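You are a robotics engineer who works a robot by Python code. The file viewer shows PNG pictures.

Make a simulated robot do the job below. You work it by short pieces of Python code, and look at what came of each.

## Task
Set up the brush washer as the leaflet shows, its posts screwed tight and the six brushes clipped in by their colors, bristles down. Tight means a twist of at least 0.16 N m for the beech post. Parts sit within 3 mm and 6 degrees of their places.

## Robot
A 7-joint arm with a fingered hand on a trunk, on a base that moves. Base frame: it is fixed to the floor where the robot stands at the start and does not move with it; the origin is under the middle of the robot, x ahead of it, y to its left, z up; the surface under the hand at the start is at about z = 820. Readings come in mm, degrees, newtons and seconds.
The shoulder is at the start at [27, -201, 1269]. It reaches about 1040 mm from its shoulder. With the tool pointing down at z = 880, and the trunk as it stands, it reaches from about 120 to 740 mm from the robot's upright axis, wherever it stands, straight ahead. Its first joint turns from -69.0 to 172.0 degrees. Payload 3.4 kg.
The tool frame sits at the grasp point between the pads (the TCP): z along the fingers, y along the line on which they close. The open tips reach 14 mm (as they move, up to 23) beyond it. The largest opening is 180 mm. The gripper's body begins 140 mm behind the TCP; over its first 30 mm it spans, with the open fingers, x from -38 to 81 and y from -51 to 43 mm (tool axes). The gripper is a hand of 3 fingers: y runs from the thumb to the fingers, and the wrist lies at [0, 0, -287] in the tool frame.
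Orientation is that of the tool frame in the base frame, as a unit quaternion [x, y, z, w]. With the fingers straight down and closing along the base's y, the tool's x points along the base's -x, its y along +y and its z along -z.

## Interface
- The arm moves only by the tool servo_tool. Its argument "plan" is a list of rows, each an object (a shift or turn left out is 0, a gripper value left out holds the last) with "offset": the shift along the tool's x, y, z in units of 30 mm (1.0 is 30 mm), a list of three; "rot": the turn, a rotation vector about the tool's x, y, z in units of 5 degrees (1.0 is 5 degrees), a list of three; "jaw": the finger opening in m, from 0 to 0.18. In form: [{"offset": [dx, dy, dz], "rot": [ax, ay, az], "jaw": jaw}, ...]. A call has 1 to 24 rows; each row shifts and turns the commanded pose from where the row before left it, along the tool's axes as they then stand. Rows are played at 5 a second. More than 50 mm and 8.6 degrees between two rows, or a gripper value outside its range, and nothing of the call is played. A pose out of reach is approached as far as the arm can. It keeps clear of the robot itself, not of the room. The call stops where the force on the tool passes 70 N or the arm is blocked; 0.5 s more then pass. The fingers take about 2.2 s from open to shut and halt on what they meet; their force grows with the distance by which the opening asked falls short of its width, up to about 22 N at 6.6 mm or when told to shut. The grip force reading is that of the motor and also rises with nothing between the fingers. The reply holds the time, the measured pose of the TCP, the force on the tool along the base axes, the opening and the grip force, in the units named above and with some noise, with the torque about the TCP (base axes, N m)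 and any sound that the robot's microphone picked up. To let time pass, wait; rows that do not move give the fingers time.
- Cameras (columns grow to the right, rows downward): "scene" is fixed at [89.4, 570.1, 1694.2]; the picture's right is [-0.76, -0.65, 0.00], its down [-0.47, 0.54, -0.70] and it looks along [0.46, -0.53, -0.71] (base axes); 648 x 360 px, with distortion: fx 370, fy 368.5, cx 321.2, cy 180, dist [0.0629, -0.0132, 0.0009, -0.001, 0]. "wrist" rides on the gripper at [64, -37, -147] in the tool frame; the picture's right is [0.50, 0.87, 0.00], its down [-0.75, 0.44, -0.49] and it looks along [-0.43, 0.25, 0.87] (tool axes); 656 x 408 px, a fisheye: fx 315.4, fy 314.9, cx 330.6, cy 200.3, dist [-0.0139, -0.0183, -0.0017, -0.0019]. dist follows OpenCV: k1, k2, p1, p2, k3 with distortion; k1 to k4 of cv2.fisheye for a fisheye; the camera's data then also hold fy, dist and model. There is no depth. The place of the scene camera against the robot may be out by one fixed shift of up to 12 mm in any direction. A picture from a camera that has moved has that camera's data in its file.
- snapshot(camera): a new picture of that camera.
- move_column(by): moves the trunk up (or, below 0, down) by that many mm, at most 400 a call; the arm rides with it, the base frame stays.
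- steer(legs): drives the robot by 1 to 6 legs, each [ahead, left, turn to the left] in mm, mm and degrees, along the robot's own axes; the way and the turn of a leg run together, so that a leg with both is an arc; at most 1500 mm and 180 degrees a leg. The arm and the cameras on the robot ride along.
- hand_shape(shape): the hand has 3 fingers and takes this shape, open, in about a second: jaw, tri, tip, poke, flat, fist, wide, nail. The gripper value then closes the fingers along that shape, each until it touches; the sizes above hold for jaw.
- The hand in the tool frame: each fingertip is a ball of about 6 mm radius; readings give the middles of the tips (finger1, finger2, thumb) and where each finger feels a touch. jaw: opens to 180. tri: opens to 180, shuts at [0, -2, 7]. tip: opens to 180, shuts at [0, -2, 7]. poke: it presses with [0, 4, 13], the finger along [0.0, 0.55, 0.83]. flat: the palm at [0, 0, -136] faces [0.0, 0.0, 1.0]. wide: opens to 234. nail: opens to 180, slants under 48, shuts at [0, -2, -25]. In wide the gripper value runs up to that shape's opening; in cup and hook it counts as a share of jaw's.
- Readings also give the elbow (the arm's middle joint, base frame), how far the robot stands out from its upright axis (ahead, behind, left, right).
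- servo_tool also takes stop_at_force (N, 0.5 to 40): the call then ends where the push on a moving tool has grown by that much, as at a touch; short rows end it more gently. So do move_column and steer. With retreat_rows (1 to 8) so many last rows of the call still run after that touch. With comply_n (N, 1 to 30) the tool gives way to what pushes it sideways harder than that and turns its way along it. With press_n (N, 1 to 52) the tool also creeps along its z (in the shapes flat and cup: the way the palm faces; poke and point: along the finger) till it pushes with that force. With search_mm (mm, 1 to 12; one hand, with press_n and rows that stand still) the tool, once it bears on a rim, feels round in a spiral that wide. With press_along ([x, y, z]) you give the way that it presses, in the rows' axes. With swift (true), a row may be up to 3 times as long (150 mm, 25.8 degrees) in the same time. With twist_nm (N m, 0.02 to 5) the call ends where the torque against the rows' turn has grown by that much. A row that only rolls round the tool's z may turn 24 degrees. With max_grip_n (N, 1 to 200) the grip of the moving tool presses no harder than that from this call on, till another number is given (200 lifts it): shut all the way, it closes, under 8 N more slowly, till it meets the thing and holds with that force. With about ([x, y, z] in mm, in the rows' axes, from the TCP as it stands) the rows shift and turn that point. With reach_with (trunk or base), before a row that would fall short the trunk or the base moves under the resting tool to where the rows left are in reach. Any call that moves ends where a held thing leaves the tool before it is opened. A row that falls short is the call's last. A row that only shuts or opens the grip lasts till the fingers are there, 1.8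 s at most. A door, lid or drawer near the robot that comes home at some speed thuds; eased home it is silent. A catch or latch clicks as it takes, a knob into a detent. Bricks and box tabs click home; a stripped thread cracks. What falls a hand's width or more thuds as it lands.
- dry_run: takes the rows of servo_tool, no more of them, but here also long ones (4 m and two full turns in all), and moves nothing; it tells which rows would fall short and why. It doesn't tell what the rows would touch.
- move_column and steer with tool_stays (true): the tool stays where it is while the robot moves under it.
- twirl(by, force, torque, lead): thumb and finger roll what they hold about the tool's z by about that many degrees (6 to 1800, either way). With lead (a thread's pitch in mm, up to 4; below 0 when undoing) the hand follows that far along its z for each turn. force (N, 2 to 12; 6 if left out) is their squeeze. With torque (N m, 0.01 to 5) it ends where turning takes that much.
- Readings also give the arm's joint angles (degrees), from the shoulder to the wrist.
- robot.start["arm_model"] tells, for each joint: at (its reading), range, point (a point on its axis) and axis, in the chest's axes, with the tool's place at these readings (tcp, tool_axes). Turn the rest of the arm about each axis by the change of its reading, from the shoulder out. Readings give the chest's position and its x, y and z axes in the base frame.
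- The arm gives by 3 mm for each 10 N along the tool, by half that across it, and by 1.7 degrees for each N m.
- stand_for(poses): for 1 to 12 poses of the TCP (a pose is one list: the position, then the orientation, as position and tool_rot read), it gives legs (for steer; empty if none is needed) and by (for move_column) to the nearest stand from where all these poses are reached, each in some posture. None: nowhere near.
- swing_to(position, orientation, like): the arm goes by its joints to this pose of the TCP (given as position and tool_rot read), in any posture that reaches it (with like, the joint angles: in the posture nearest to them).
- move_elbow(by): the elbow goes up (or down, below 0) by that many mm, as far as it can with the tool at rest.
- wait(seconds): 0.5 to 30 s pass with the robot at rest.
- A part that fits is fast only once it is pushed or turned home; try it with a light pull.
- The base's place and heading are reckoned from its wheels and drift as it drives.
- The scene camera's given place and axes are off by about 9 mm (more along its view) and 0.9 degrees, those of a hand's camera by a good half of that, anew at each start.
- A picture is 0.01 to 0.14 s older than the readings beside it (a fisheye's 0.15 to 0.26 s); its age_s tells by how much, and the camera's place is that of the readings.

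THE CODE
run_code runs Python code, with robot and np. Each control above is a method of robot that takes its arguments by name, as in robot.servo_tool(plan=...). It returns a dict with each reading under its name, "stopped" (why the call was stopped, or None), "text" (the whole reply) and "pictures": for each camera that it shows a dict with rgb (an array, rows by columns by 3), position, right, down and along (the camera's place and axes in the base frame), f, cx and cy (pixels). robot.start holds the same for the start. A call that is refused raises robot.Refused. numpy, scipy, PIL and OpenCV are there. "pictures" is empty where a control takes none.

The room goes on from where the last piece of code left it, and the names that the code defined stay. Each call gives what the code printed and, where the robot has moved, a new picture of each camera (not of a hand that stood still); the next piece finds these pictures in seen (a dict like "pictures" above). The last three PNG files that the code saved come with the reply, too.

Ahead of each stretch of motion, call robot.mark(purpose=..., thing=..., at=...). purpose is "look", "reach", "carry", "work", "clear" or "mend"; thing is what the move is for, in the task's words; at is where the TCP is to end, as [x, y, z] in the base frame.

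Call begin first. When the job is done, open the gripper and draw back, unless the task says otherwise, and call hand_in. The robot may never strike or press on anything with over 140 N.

Request:
begin()

```text
The code runs in /workdir/runs/start0.
time_s: 0.0
position: [430.4, -109.4, 1114.0]
tool_rot: [0.0, 1.0, 0.001, 0.0]
force: [0.4, -0.1, -1.0]
wrist_torque: [0.02, -0.01, 0.01]
opening: 179.8
gripper_force: 0.1
shape: jaw
fingertips: [[83.5, 48.2, 7.1], [-82.6, 48.0, 7.3], [0.4, -96.1, 6.1]]
joint angles: [85.4, 38.1, -61.3, 108.2, -86.8, 115.3, 159.6]
elbow: [347.1, -418.1, 1251.4]
trunk travel left (down, up): [-375.0, 167.0]
robot x, y, heading: [1.8, -3.5, -0.4]
stands out: [544.0, 255.0, 237.0, 502.0]
chest position: [10.4, -5.0, 1268.1]
chest axes: [[0.9996, 0.0001, -0.027], [0.0, 1.0, 0.0038], [0.027, -0.0038, 0.9996]]
at 0 s; pictures: scene, wrist
```

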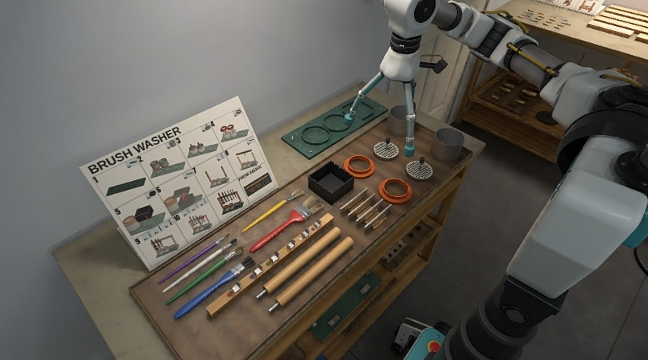

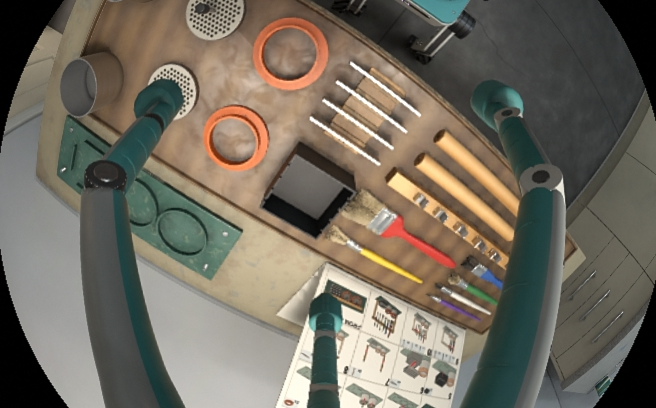

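```python
import cv2, json
from PIL import Image
print(robot.start.keys())
for k,v in robot.start.items():
    if k!='pictures' and k!='text': print(k,v)
for c,p in robot.start['pictures'].items():
    print(c,{k:(v if k!='rgb' else v.shape) for k,v in p.items()})
sc=robot.start['pictures']['scene']['rgb']
im=Image.fromarray(sc[85:280,70:290]).resize((220*6,195*6),Image.LANCZOS); im.save('leaf.png')
im=Image.fromarray(sc).resize((648*3,360*3),Image.LANCZOS); im.save('sc.png')
im=Image.fromarray(robot.start['pictures']['wrist']['rgb']).resize((656*3,408*3),Image.LANCZOS); im.save('wr.png')
```

```text
dict_keys(['stopped', 'text', 'time_s', 'position', 'tool_rot', 'force', 'wrist_torque', 'opening', 'gripper_force', 'shape', 'fingertips', 'joint angles', 'elbow', 'trunk travel left (down, up)', 'robot x, y, heading', 'stands out', 'chest position', 'chest axes', 'pictures', 'arm_model'])
stopped None
time_s 0.0
position [430.4, -109.4, 1114.0]
tool_rot [0.0, 1.0, 0.001, 0.0]
force [0.4, -0.1, -1.0]
wrist_torque [0.02, -0.01, 0.01]
opening 179.8
gripper_force 0.1
shape jaw
fingertips [[83.5, 48.2, 7.1], [-82.6, 48.0, 7.3], [0.4, -96.1, 6.1]]
joint angles [85.4, 38.1, -61.3, 108.2, -86.8, 115.3, 159.6]
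elbow [347.1, -418.1, 1251.4]
trunk travel left (down, up) [-375.0, 167.0]
robot x, y, heading [1.8, -3.5, -0.4]
stands out [544.0, 255.0, 237.0, 502.0]
chest position [10.4, -5.0, 1268.1]
chest axes [[0.9996, 0.0001, -0.027], [0.0, 1.0, 0.0038], [0.027, -0.0038, 0.9996]]
arm_model {'at': [85.42, 38.14, -61.32, 108.2, -86.76, 115.29, 159.55], 'range': [[-66.0, 170.0], [-23.0, 147.0], [-147.0, 147.0], [2.0, 144.0], [-164.0, 164.0], [-115.0, 115.0], [-172.0, 172.0]], 'point': [[16.1, -121.2, 1.0], [16.1, -196.1, 1.3], [106.6, -267.5, -5.4], [336.4, -411.7, -7.1], [400.6, -327.0, 44.4], [411.7, -98.5, 146.5], [413.3, -98.9, 91.5]], 'axis': [[-0.0001, -1.0, 0.0038], [-0.0767, -0.0038, -0.997], [0.7841, -0.6179, -0.058], [-0.2282, -0.3739, 0.8989], [0.3034, 0.85, 0.4306], [-0.9365, 0.3493, -0.0296], [0.0291, -0.0066, -0.9996]], 'slides': [False, False, False, False, False, False, False], 'tcp': [420.1, -100.4, -140.6], 'tool_axes': [[-0.9996, -0.0001, -0.0291], [0.0001, 1.0, -0.0066], [0.0291, -0.0066, -0.9996]]}
scene {'position': array([  89.4,  570.1, 1694.2]), 'right': array([-0.756 , -0.6545,  0.    ]), 'down': array([-0.4673,  0.5398, -0.7002]), 'along': array([ 0.4583, -0.5294, -0.714 ]), 'f': 370.0, 'cx': 321.2, 'cy': 180.0, 'fy': 368.5, 'dist': array([ 0.0629, -0.0132,  0.0009, -0.001 ,  0.    ]), 'model': 'radial', 'age_s': 0.11, 'rgb': (360, 648, 3)}
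wrist {'position': array([ 367. , -146.1, 1260.6]), 'right': array([-0.499 ,  0.8666,  0.0025]), 'down': array([0.755 , 0.4333, 0.492 ]), 'along': array([ 0.4253,  0.2474, -0.8706]), 'f': 315.4, 'cx': 330.6, 'cy': 200.3, 'fy': 314.9, 'dist': array([-0.0139, -0.0183, -0.0017, -0.0019]), 'model': 'fisheye', 'age_s': 0.213, 'rgb': (408, 656, 3)}
at 0 s; pictures: leaf.png, sc.png, wr.png
```

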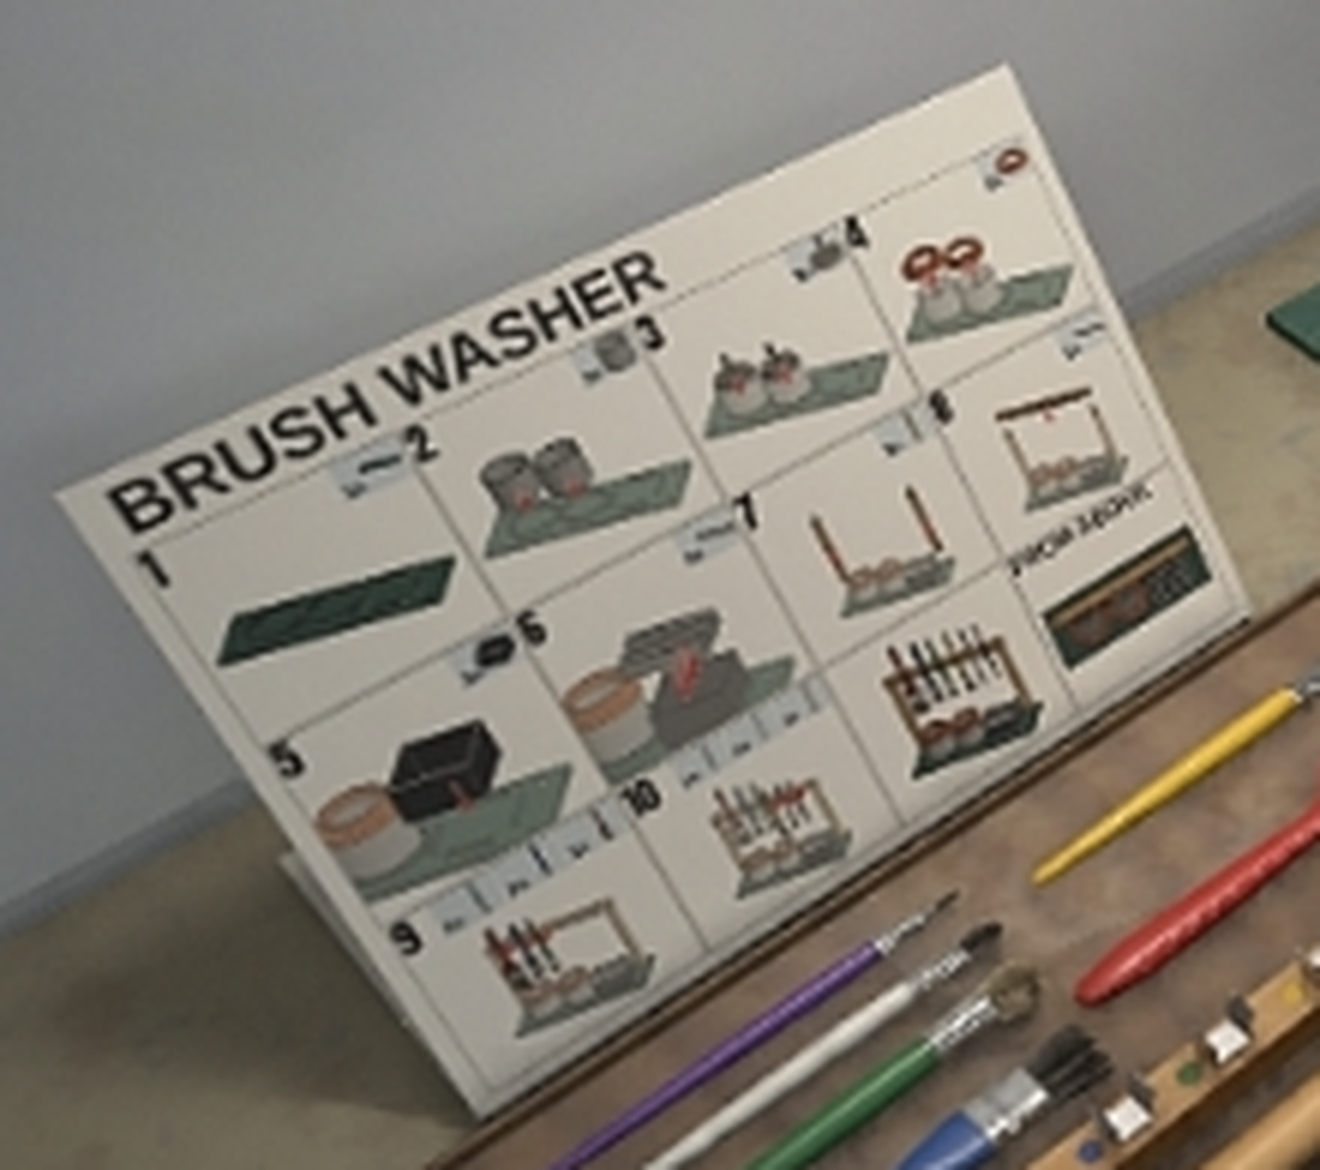

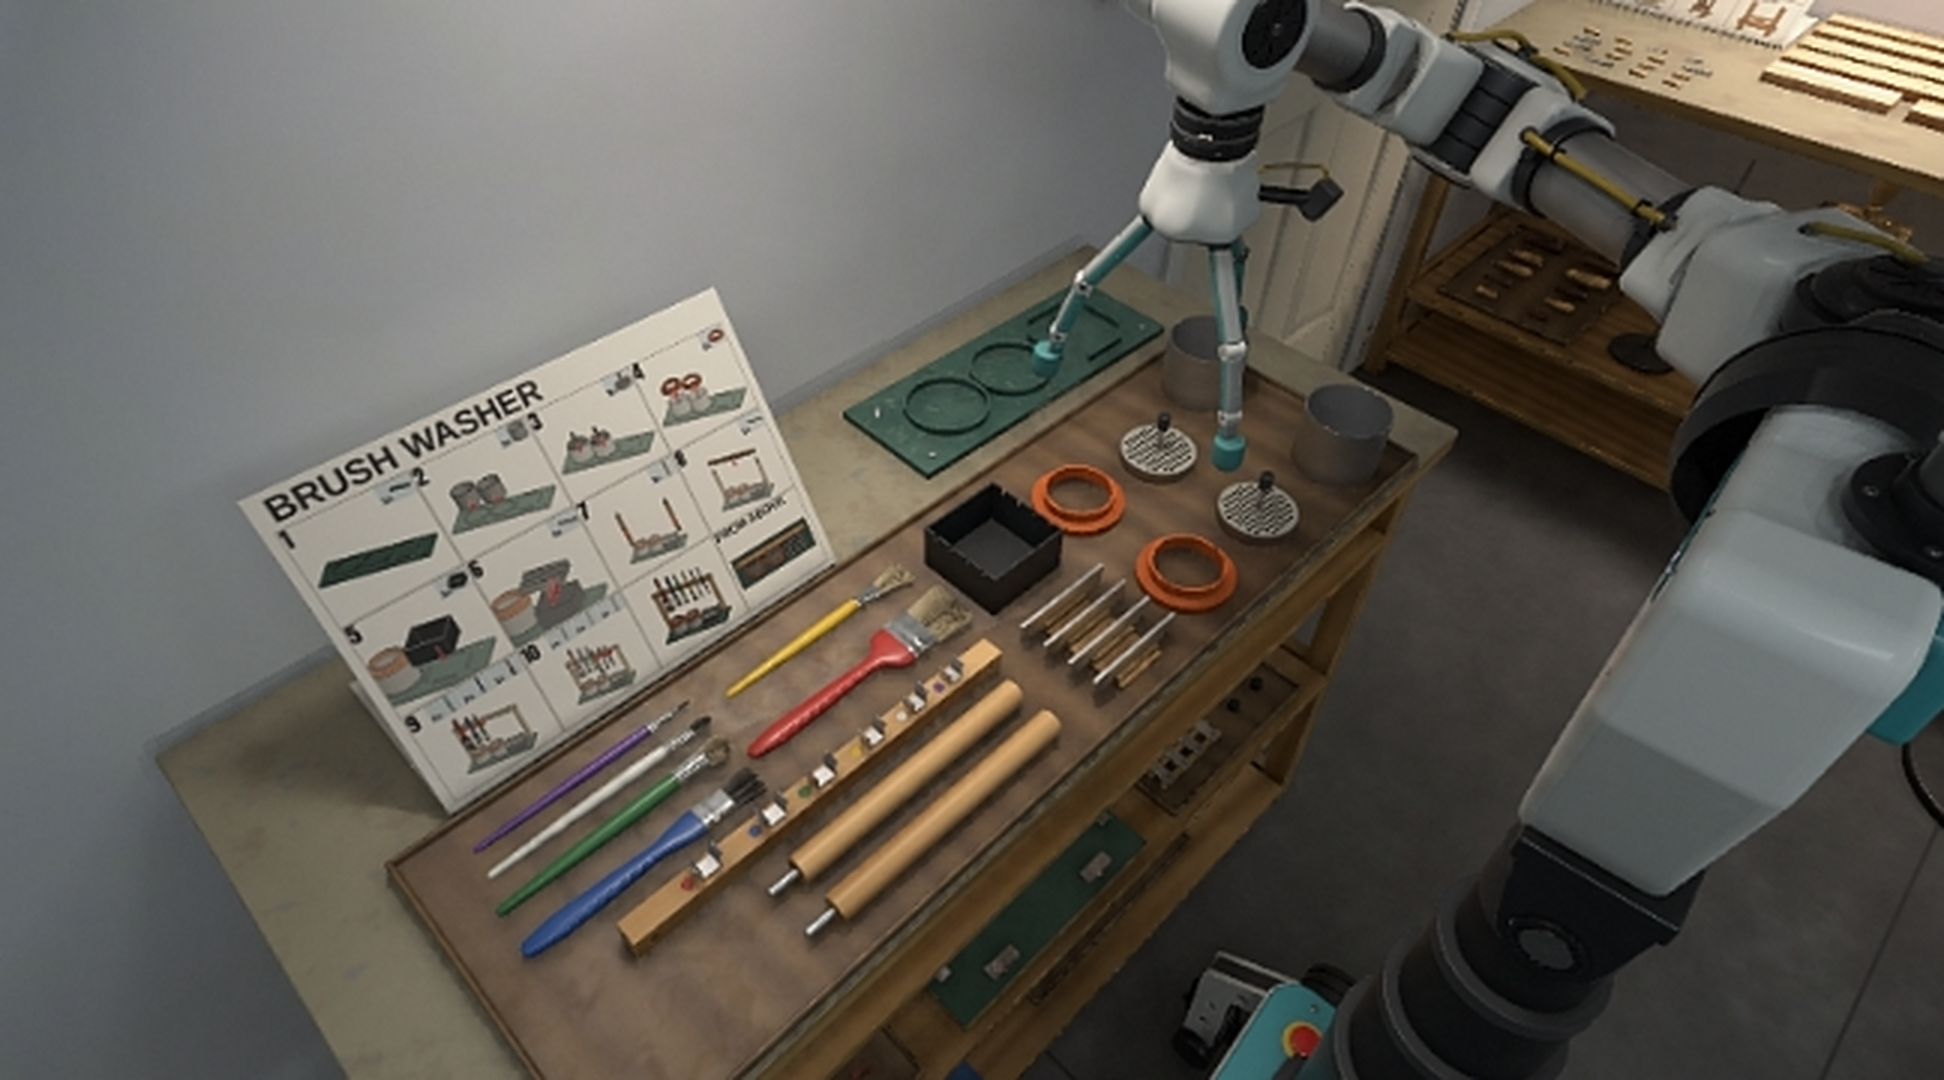

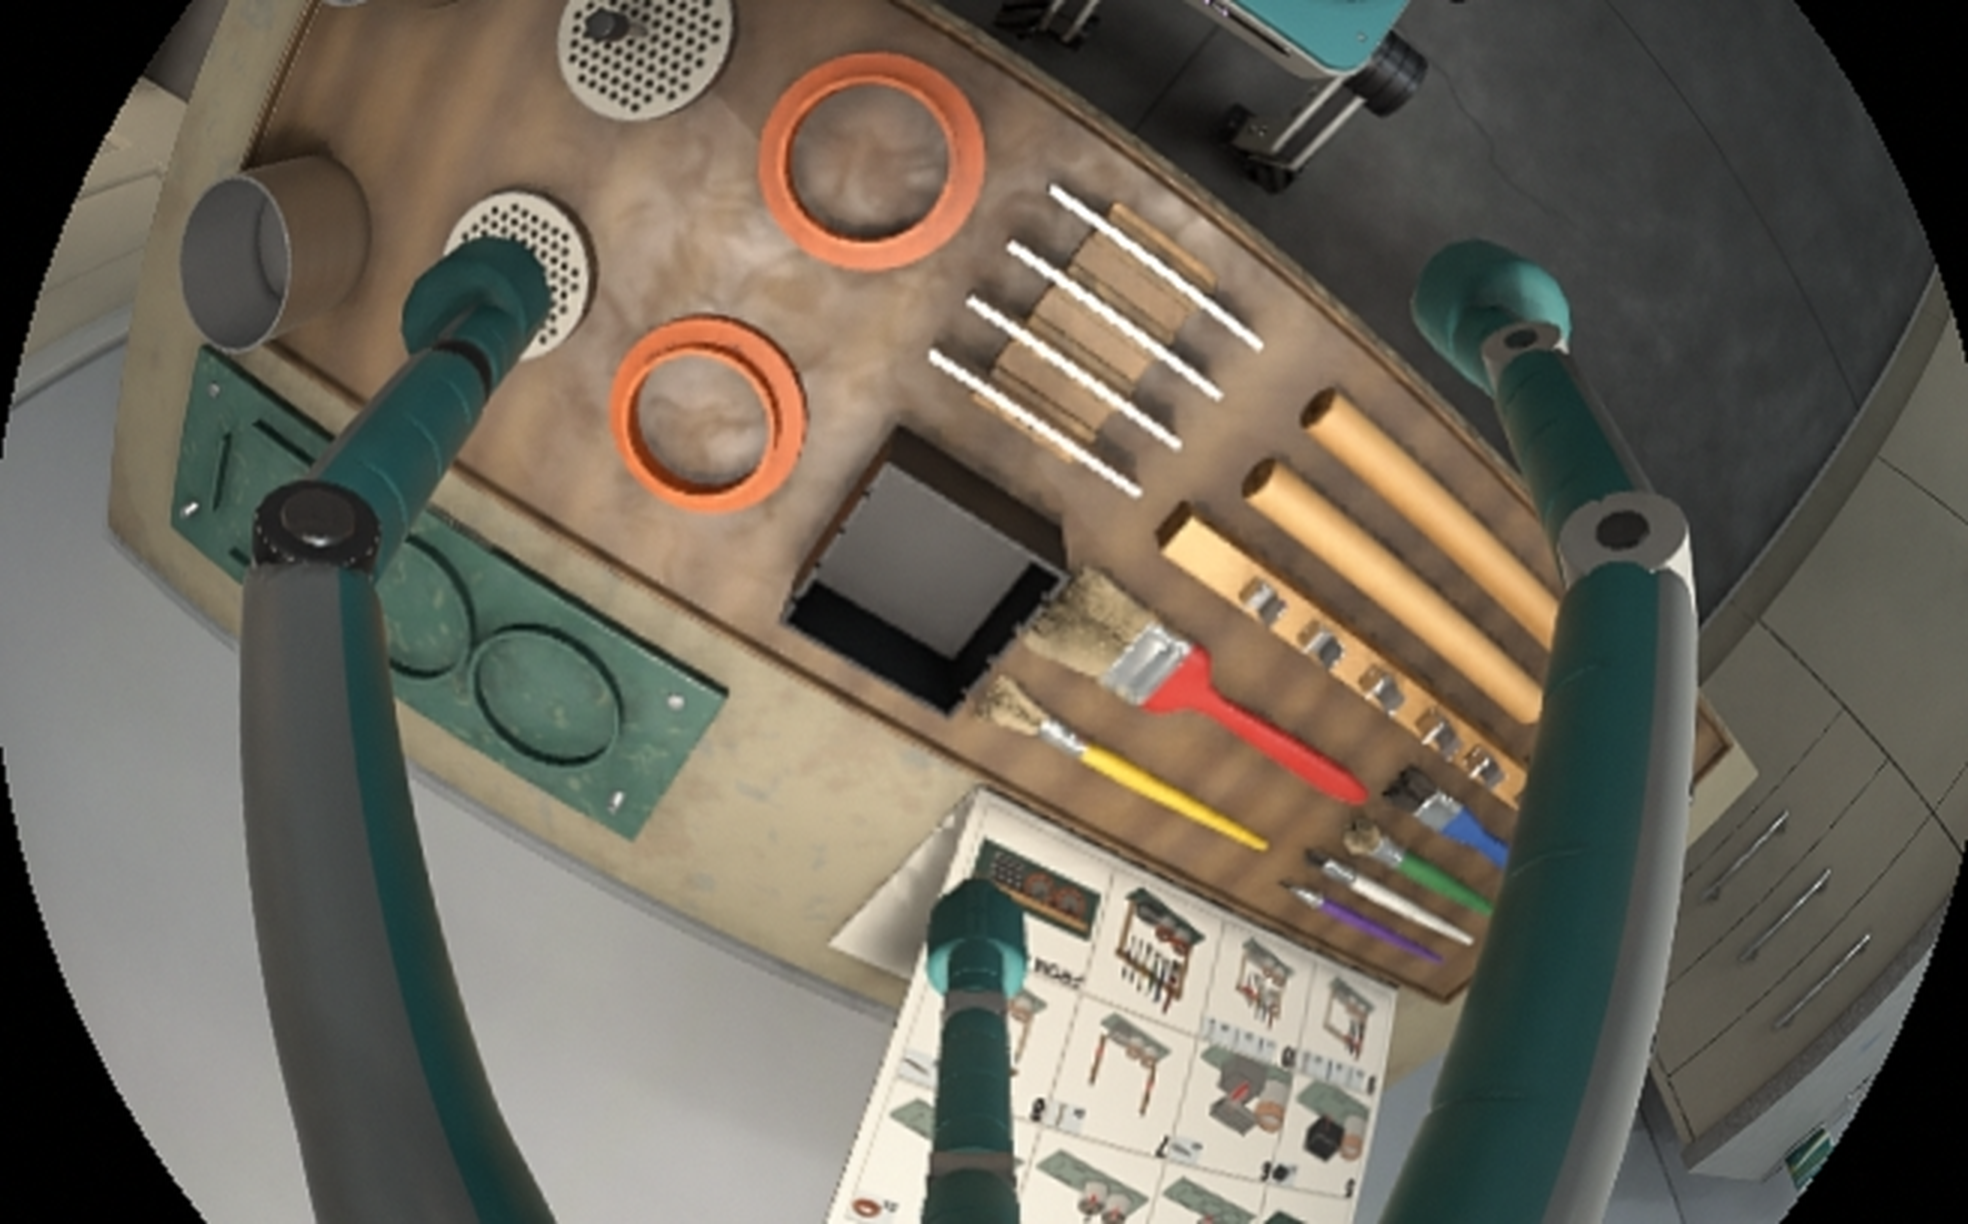

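```python
from scipy.spatial.transform import Rotation as Rot
import time
def snap(cam,n=1):
    ps=[robot.snapshot(camera=cam)['pictures'][cam] for _ in range(n)]
    p=dict(ps[-1]); p['rgb']=np.mean([q['rgb'].astype(np.float32) for q in ps],0)
    for k in ('position','right','down','along'):
        p[k]=np.mean([q[k] for q in ps],0)
    return p
def Rc(p):
    M=np.array([p['right'],p['down'],p['along']]).T
    u,s,vt=np.linalg.svd(M); return u@vt
def proj(p,X):
    X=np.atleast_2d(np.array(X,float)); c=(X-p['position'])@Rc(p)
    d=p['dist']
    if p['model']=='fisheye':
        r=np.hypot(c[:,0],c[:,1]); th=np.arctan2(r,c[:,2])
        td=th*(1+d[0]*th**2+d[1]*th**4+d[2]*th**6+d[3]*th**8)
        s=td/np.maximum(r,1e-9); x=c[:,0]*s; y=c[:,1]*s
    else:
        a=c[:,0]/c[:,2]; b=c[:,1]/c[:,2]; r2=a*a+b*b
        k=1+d[0]*r2+d[1]*r2**2+d[4]*r2**3
        x=a*k+2*d[2]*a*b+d[3]*(r2+2*a*a); y=b*k+d[2]*(r2+2*b*b)+2*d[3]*a*b
    return np.stack([p['f']*x+p['cx'],p['fy']*y+p['cy']],1)
def ray(p,uv):
    uv=np.atleast_2d(np.array(uv,float)); x=(uv[:,0]-p['cx'])/p['f']; y=(uv[:,1]-p['cy'])/p['fy']; d=p['dist']
    if p['model']=='fisheye':
        td=np.hypot(x,y); th=td.copy()
        for _ in range(30):
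            f=th*(1+d[0]*th**2+d[1]*th**4+d[2]*th**6+d[3]*th**8)-td
            df=1+3*d[0]*th**2+5*d[1]*th**4+7*d[2]*th**6+9*d[3]*th**8
            th=th-f/df
        s=np.sin(th)/np.maximum(td,1e-9); c=np.stack([x*s,y*s,np.cos(th)],1)
    else:
        a=x.copy(); b=y.copy()
        for _ in range(30):
            r2=a*a+b*b; k=1+d[0]*r2+d[1]*r2**2+d[4]*r2**3
            a=(x-(2*d[2]*a*b+d[3]*(r2+2*a*a)))/k; b=(y-(d[2]*(r2+2*b*b)+2*d[3]*a*b))/k
        c=np.stack([a,b,np.ones_like(a)],1); c/=np.linalg.norm(c,axis=1)[:,None]
    return c@Rc(p).T
def onz(p,uv,z):
    r=ray(p,uv); t=(z-p['position'][2])/r[:,2]; return p['position']+r*t[:,None]
def tri(obs):
    A=np.zeros((3,3)); b=np.zeros(3)
    for p,uv in obs:
        r=ray(p,uv)[0]; M=np.eye(3)-np.outer(r,r); A+=M; b+=M@p['position']
    X=np.linalg.solve(A,b)
    return X,[np.round(proj(p,X)[0]-uv,1) for p,uv in obs]
def save(a,name):
    Image.fromarray(np.clip(a,0,255).astype(np.uint8)).save(name)
def crop(p,x0,y0,x1,y1,s,name=None,pts=None,grid=10,gain=1.0):
    a=np.asarray(p['rgb'],np.float32)
    W=int((x1-x0)*s);H=int((y1-y0)*s)
    u,v=np.meshgrid(x0+np.arange(W)/s,y0+np.arange(H)/s)
    o=cv2.remap(a,u.astype(np.float32),v.astype(np.float32),cv2.INTER_CUBIC)
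    o=np.clip(255*(np.clip(o,0,255)/255)**(1/gain),0,255).astype(np.uint8).copy()
    if grid:
        for x in range(int(np.ceil(x0/grid))*grid,int(x1),grid):
            cv2.line(o,(int((x-x0)*s),0),(int((x-x0)*s),8),(255,255,0),1); cv2.putText(o,str(x),(int((x-x0)*s)-10,20),0,0.4,(255,255,0),1)
        for y in range(int(np.ceil(y0/grid))*grid,int(y1),grid):
            cv2.line(o,(0,int((y-y0)*s)),(8,int((y-y0)*s)),(255,255,0),1); cv2.putText(o,str(y),(10,int((y-y0)*s)+4),0,0.4,(255,255,0),1)
    if pts is not None:
        for q in np.atleast_2d(pts):
            cv2.circle(o,(int(round((q[0]-x0)*s)),int(round((q[1]-y0)*s))),1,(0,255,255),-1)
    if name: save(o,name)
    return o
def ortho(p,z,xr,yr,s,name=None,grid=20,gain=1.0,pts=None):
    # top view: picture up = +x, picture left = +y
    H=int((xr[1]-xr[0])*s);W=int((yr[1]-yr[0])*s)
    Y,X=np.meshgrid(yr[1]-np.arange(W)/s,xr[1]-np.arange(H)/s)
    uv=proj(p,np.stack([X.ravel(),Y.ravel(),np.full(X.size,z)],1)).astype(np.float32)
    o=cv2.remap(np.asarray(p['rgb'],np.float32),uv[:,0].reshape(H,W),uv[:,1].reshape(H,W),cv2.INTER_CUBIC)
    o=np.clip(255*(np.clip(o,0,255)/255)**(1/gain),0,255).astype(np.uint8).copy()
    if grid:
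        for y in range(int(np.ceil(yr[0]/grid))*grid,int(yr[1]),grid):
            c=int((yr[1]-y)*s); cv2.line(o,(c,0),(c,8),(255,255,0),1); cv2.putText(o,str(y),(c-14,20),0,0.4,(255,255,0),1)
            for x in range(int(np.ceil(xr[0]/grid))*grid,int(xr[1]),grid):
                cv2.circle(o,(c,int((xr[1]-x)*s)),1,(255,255,0),-1)
        for x in range(int(np.ceil(xr[0]/grid))*grid,int(xr[1]),grid):
            r=int((xr[1]-x)*s); cv2.line(o,(0,r),(8,r),(255,255,0),1); cv2.putText(o,str(x),(10,r+4),0,0.4,(255,255,0),1)
    if pts is not None:
        for q in np.atleast_2d(pts):
            cv2.circle(o,(int(round((yr[1]-q[1])*s)),int(round((xr[1]-q[0])*s))),1,(255,0,255),-1)
    if name: save(o,name)
    return o
r=robot.snapshot(camera='scene'); print({k:v for k,v in r.items() if k!='pictures'})
S0=snap('scene',12); W0=snap('wrist',12)
ortho(S0,820,(250,850),(-550,550),1.7,'o_s.png',grid=50,gain=1.3)
ortho(W0,820,(250,850),(-550,550),1.7,'o_w.png',grid=50,gain=1.1)
# leaflet rectified
src=np.float32([[79.2,166.5],[237.3,95.5],[278,187.5],[150,270.5]]); dst=np.float32([[0,0],[1600,0],[1600,1130],[0,1130]])
M=cv2.getPerspectiveTransform(src,dst); save(cv2.warpPerspective(S0['rgb'],M,(1600,1130),flags=cv2.INTER_LANCZOS4),'leaf.png')
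```

```text
{'stopped': None, 'text': 'taken', 'taken': ''}
at 0 s; pictures: o_s.png, o_w.png, leaf.png
```

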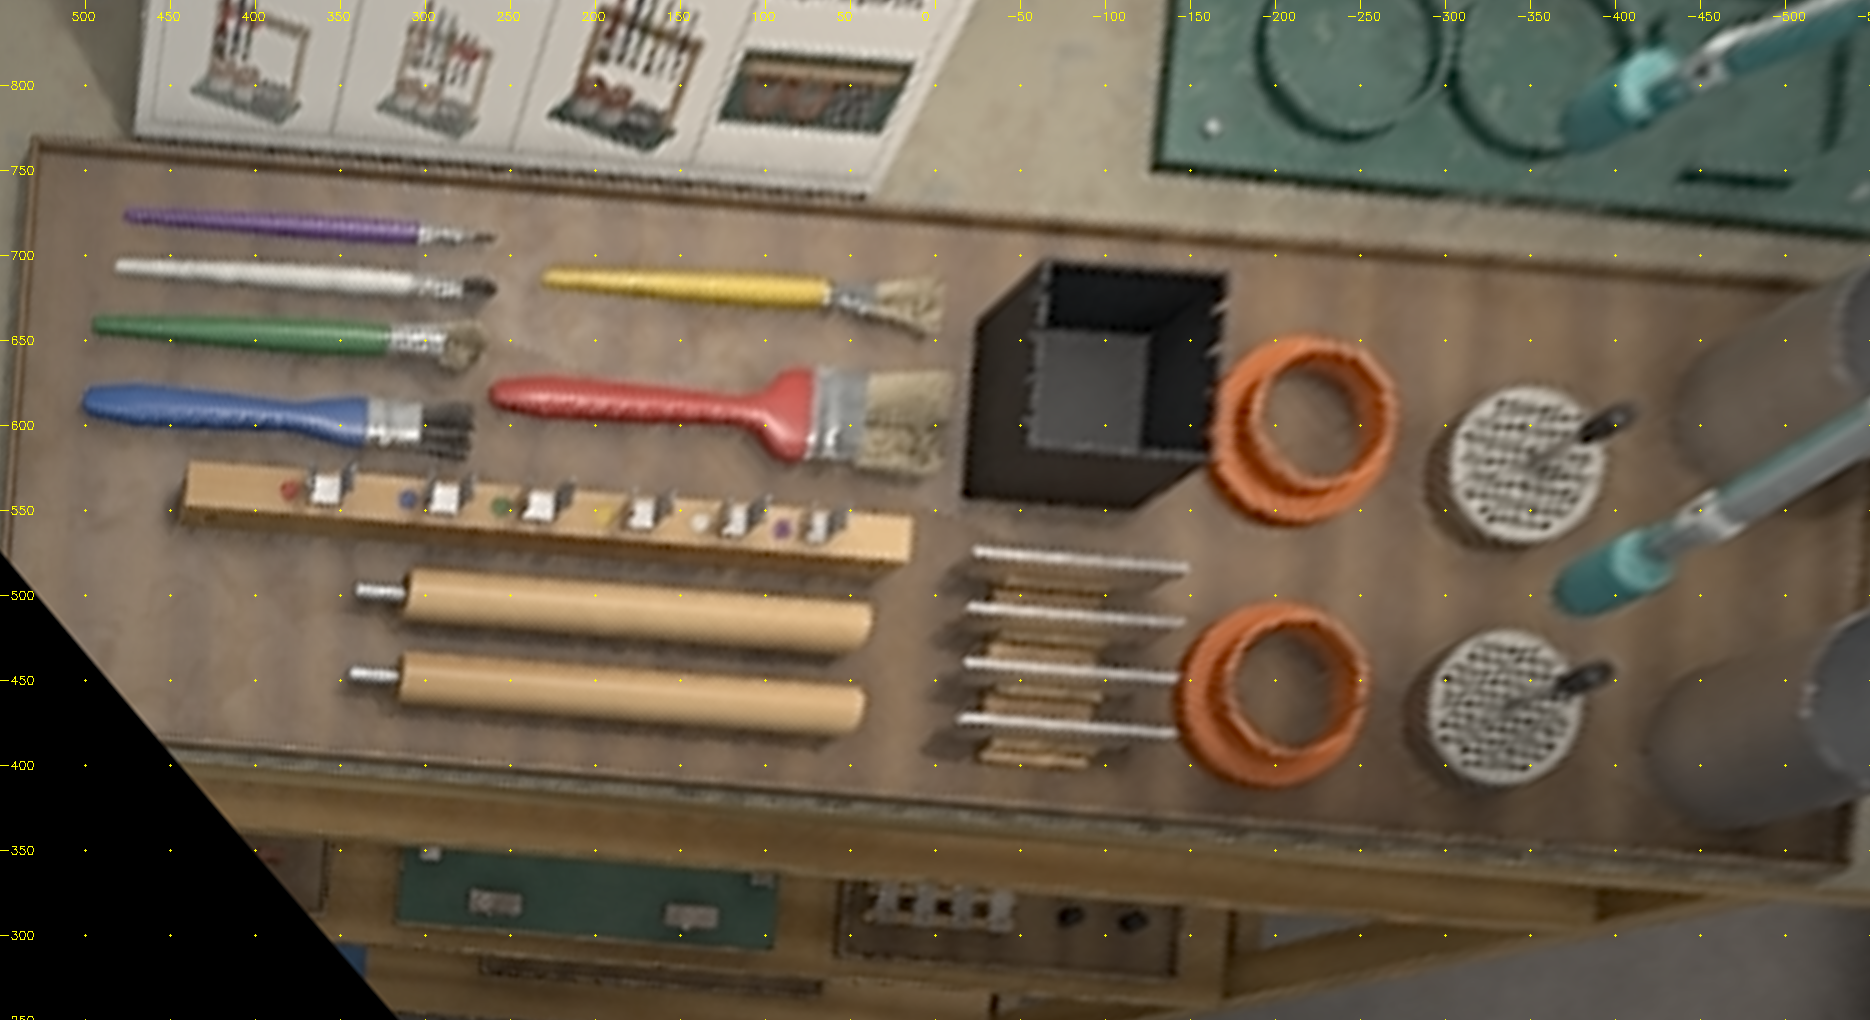

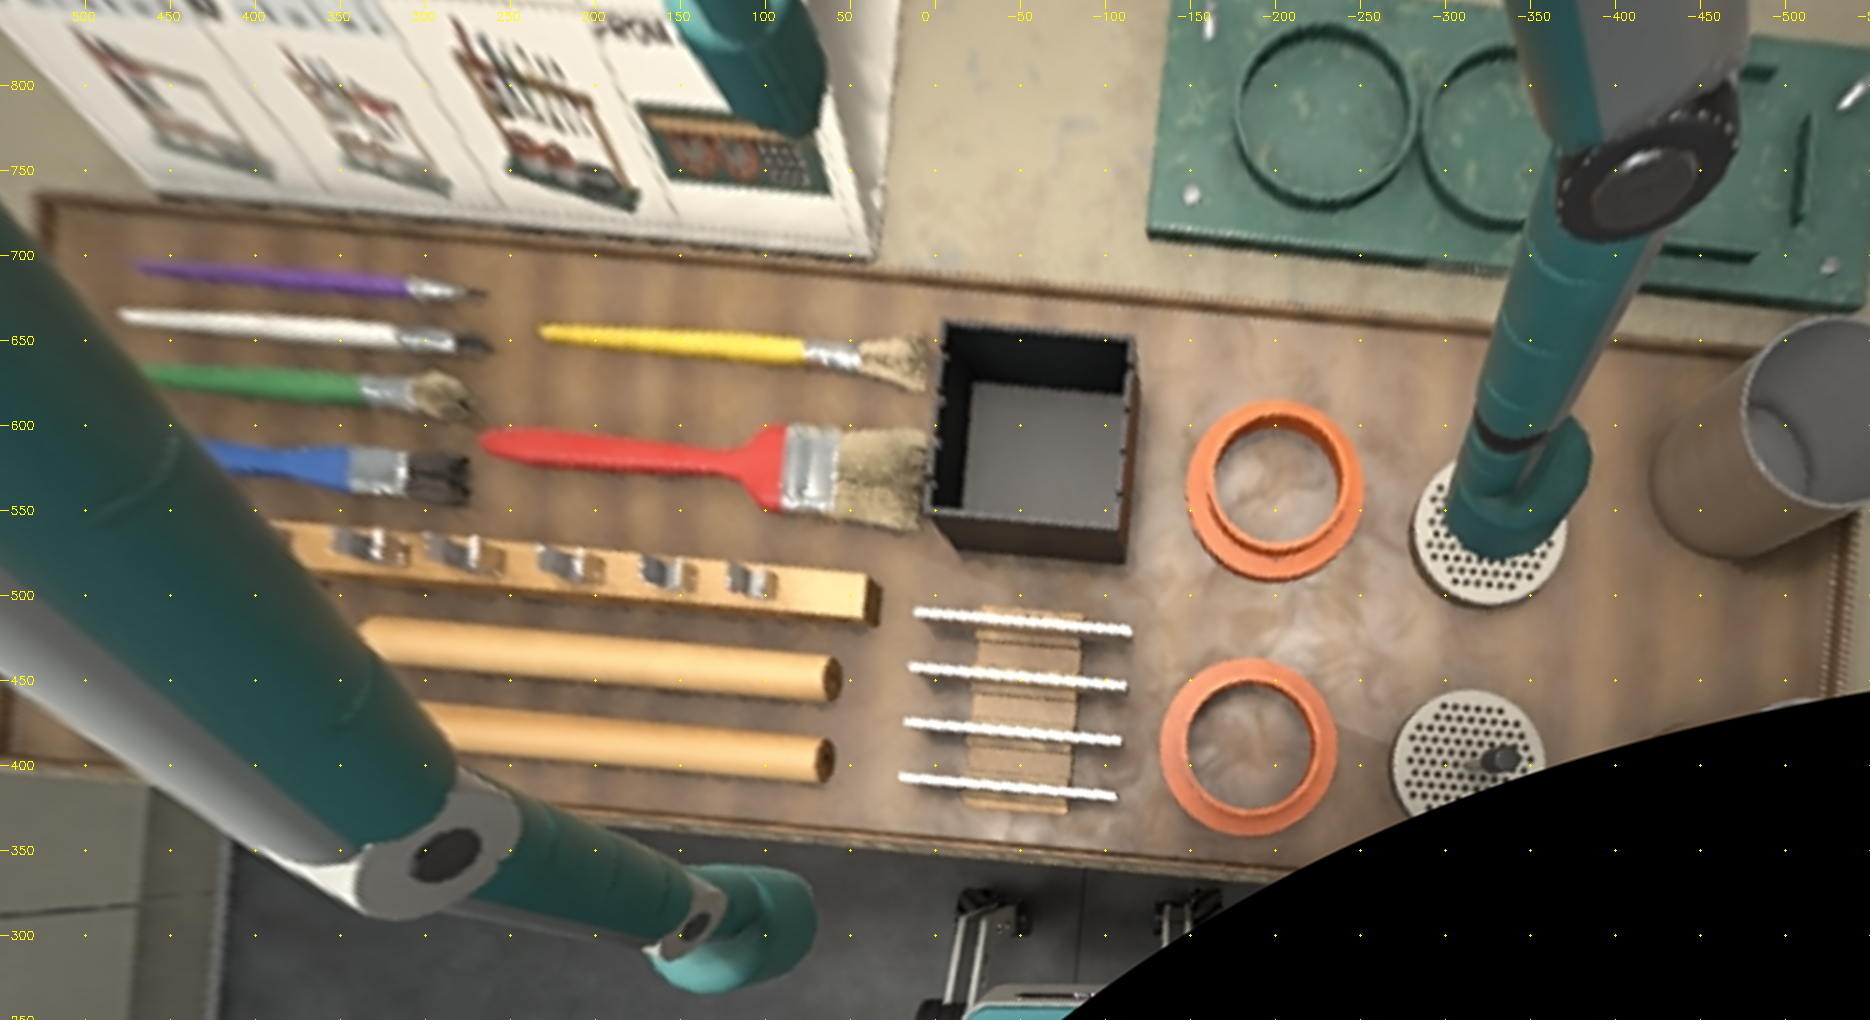

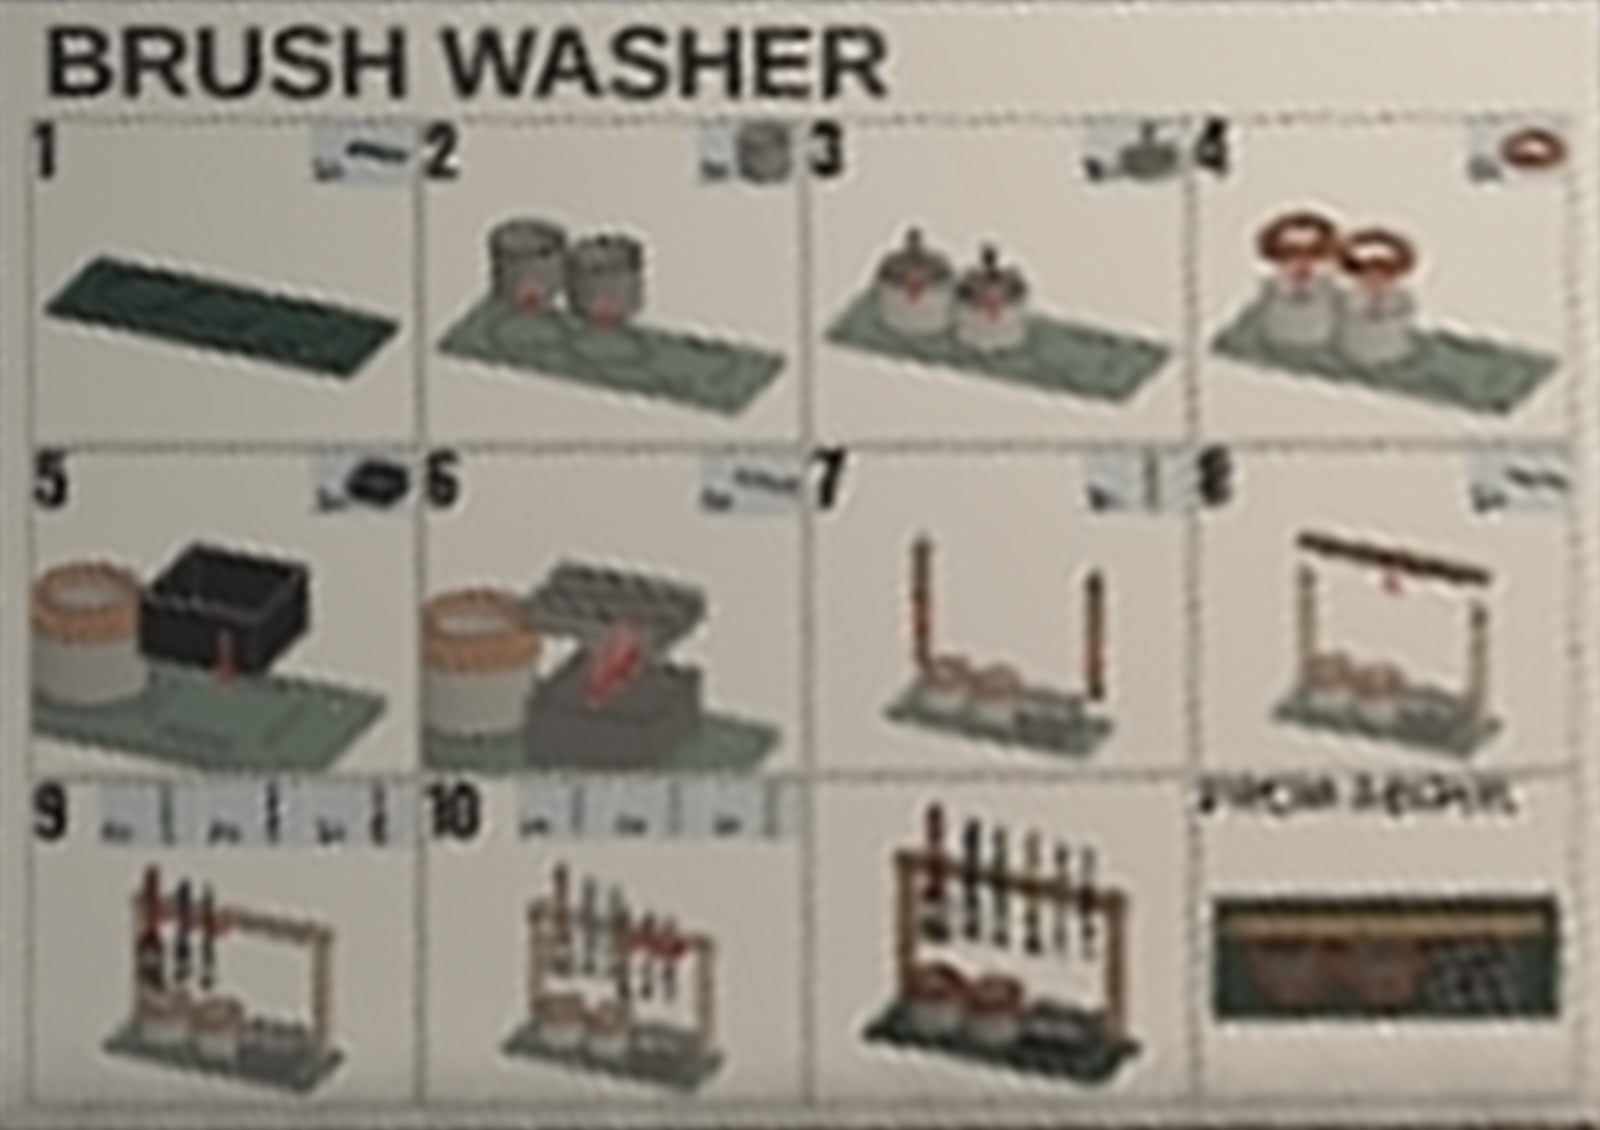

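```python
AM=robot.start['arm_model']
def fk_chest(q):
    R=np.eye(3); t=np.zeros(3); pts=[]; axs=[]
    for i in range(7):
        a=np.array(AM['axis'][i]); a=a/np.linalg.norm(a); p=np.array(AM['point'][i])
        pts.append(R@p+t); axs.append(R@a)
        Ri=Rot.from_rotvec(a*np.radians(q[i]-AM['at'][i])).as_matrix()
        t=R@(p-Ri@p)+t; R=R@Ri
    T=np.array(AM['tool_axes']).T
    return R@np.array(AM['tcp'])+t, R@T, np.array(pts), np.array(axs)
st=robot.start
Cp=np.array(st['chest position']); Cr=np.array(st['chest axes']).T
p,R,pts,axs=fk_chest(st['joint angles']); print(Cp+Cr@p, (Cr@R).round(3)); print((Cp+pts@Cr.T).round(0))
print('upper',np.linalg.norm(pts[3]-pts[1]),'fore',np.linalg.norm(pts[5]-pts[3]))
# leaflet corners
print(onz(S0,[[150,270.5],[278,187.5]],820), onz(W0,[[327,263],[465,329]],820))
print('base things', onz(W0,[[422,53],[347,7]],40), onz(W0,[[445,25],[468,5],[400,2]],220))
print('table', onz(S0,[[52.5,252],[485,144],[361,82]],815), onz(W0,[[37,176],[586,258]],815))
r=robot.stand_for(poses=[[830,-160,1090,0,1,0,0],[790,-540,1090,0,1,0,0],[400,-480,880,0,1,0,0]]); print(r['text'])
r=robot.stand_for(poses=[[780,-230,880,0,1,0,0],[760,-450,880,0,1,0,0],[400,-480,880,0,1,0,0]]); print(r['text'])
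crop(W0,30,100,260,300,6,'a.png',gain=1.2)
crop(W0,230,0,520,280,5,'b.png',gain=1.2)
crop(S0,270,70,490,250,7,'c.png',gain=1.4)
```

```text
[ 426.61060729 -104.59652129 1115.77064892] [[-1.     0.     0.002]
 [ 0.     1.    -0.003]
 [-0.002 -0.003 -1.   ]]
[[  27. -126. 1268.]
 [  27. -201. 1268.]
 [ 117. -272. 1259.]
 [ 347. -416. 1250.]
 [ 412. -332. 1300.]
 [ 426. -104. 1403.]
 [ 426. -104. 1348.]]
upper 386.19426533428816 fore 356.8712975596235
[[771.94262583 469.53220504 820.        ]
 [734.02109692  39.37487    820.        ]] [[700.3604276   39.4916726  820.        ]
 [736.09713479 456.20429968 820.        ]]
base things [[ 222.2041759   180.39614519   40.        ]
 [ 223.80893246 -155.36132613   40.        ]] [[111.7546958  144.95706605 220.        ]
 [ -5.92338379 173.23922348 220.        ]
 [135.91039634 -21.18651913 220.        ]]
table [[1026.40711414  604.53426913  815.        ]
 [ 323.87978545 -611.36651974  815.        ]
 [ 922.87526816 -665.07345803  815.        ]] [[ 869.79145328 -647.56646243  815.        ]
 [ 404.50688478  639.72251736  815.        ]]
legs: [[75.0, -300.0, 0.0], [0.0, 0.0, 90.0]]
by: 0.0
legs: [[75.0, -75.0, 0.0]]
by: -300.0
at 0 s; pictures: scene, wrist, a.png, b.png, c.png
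```

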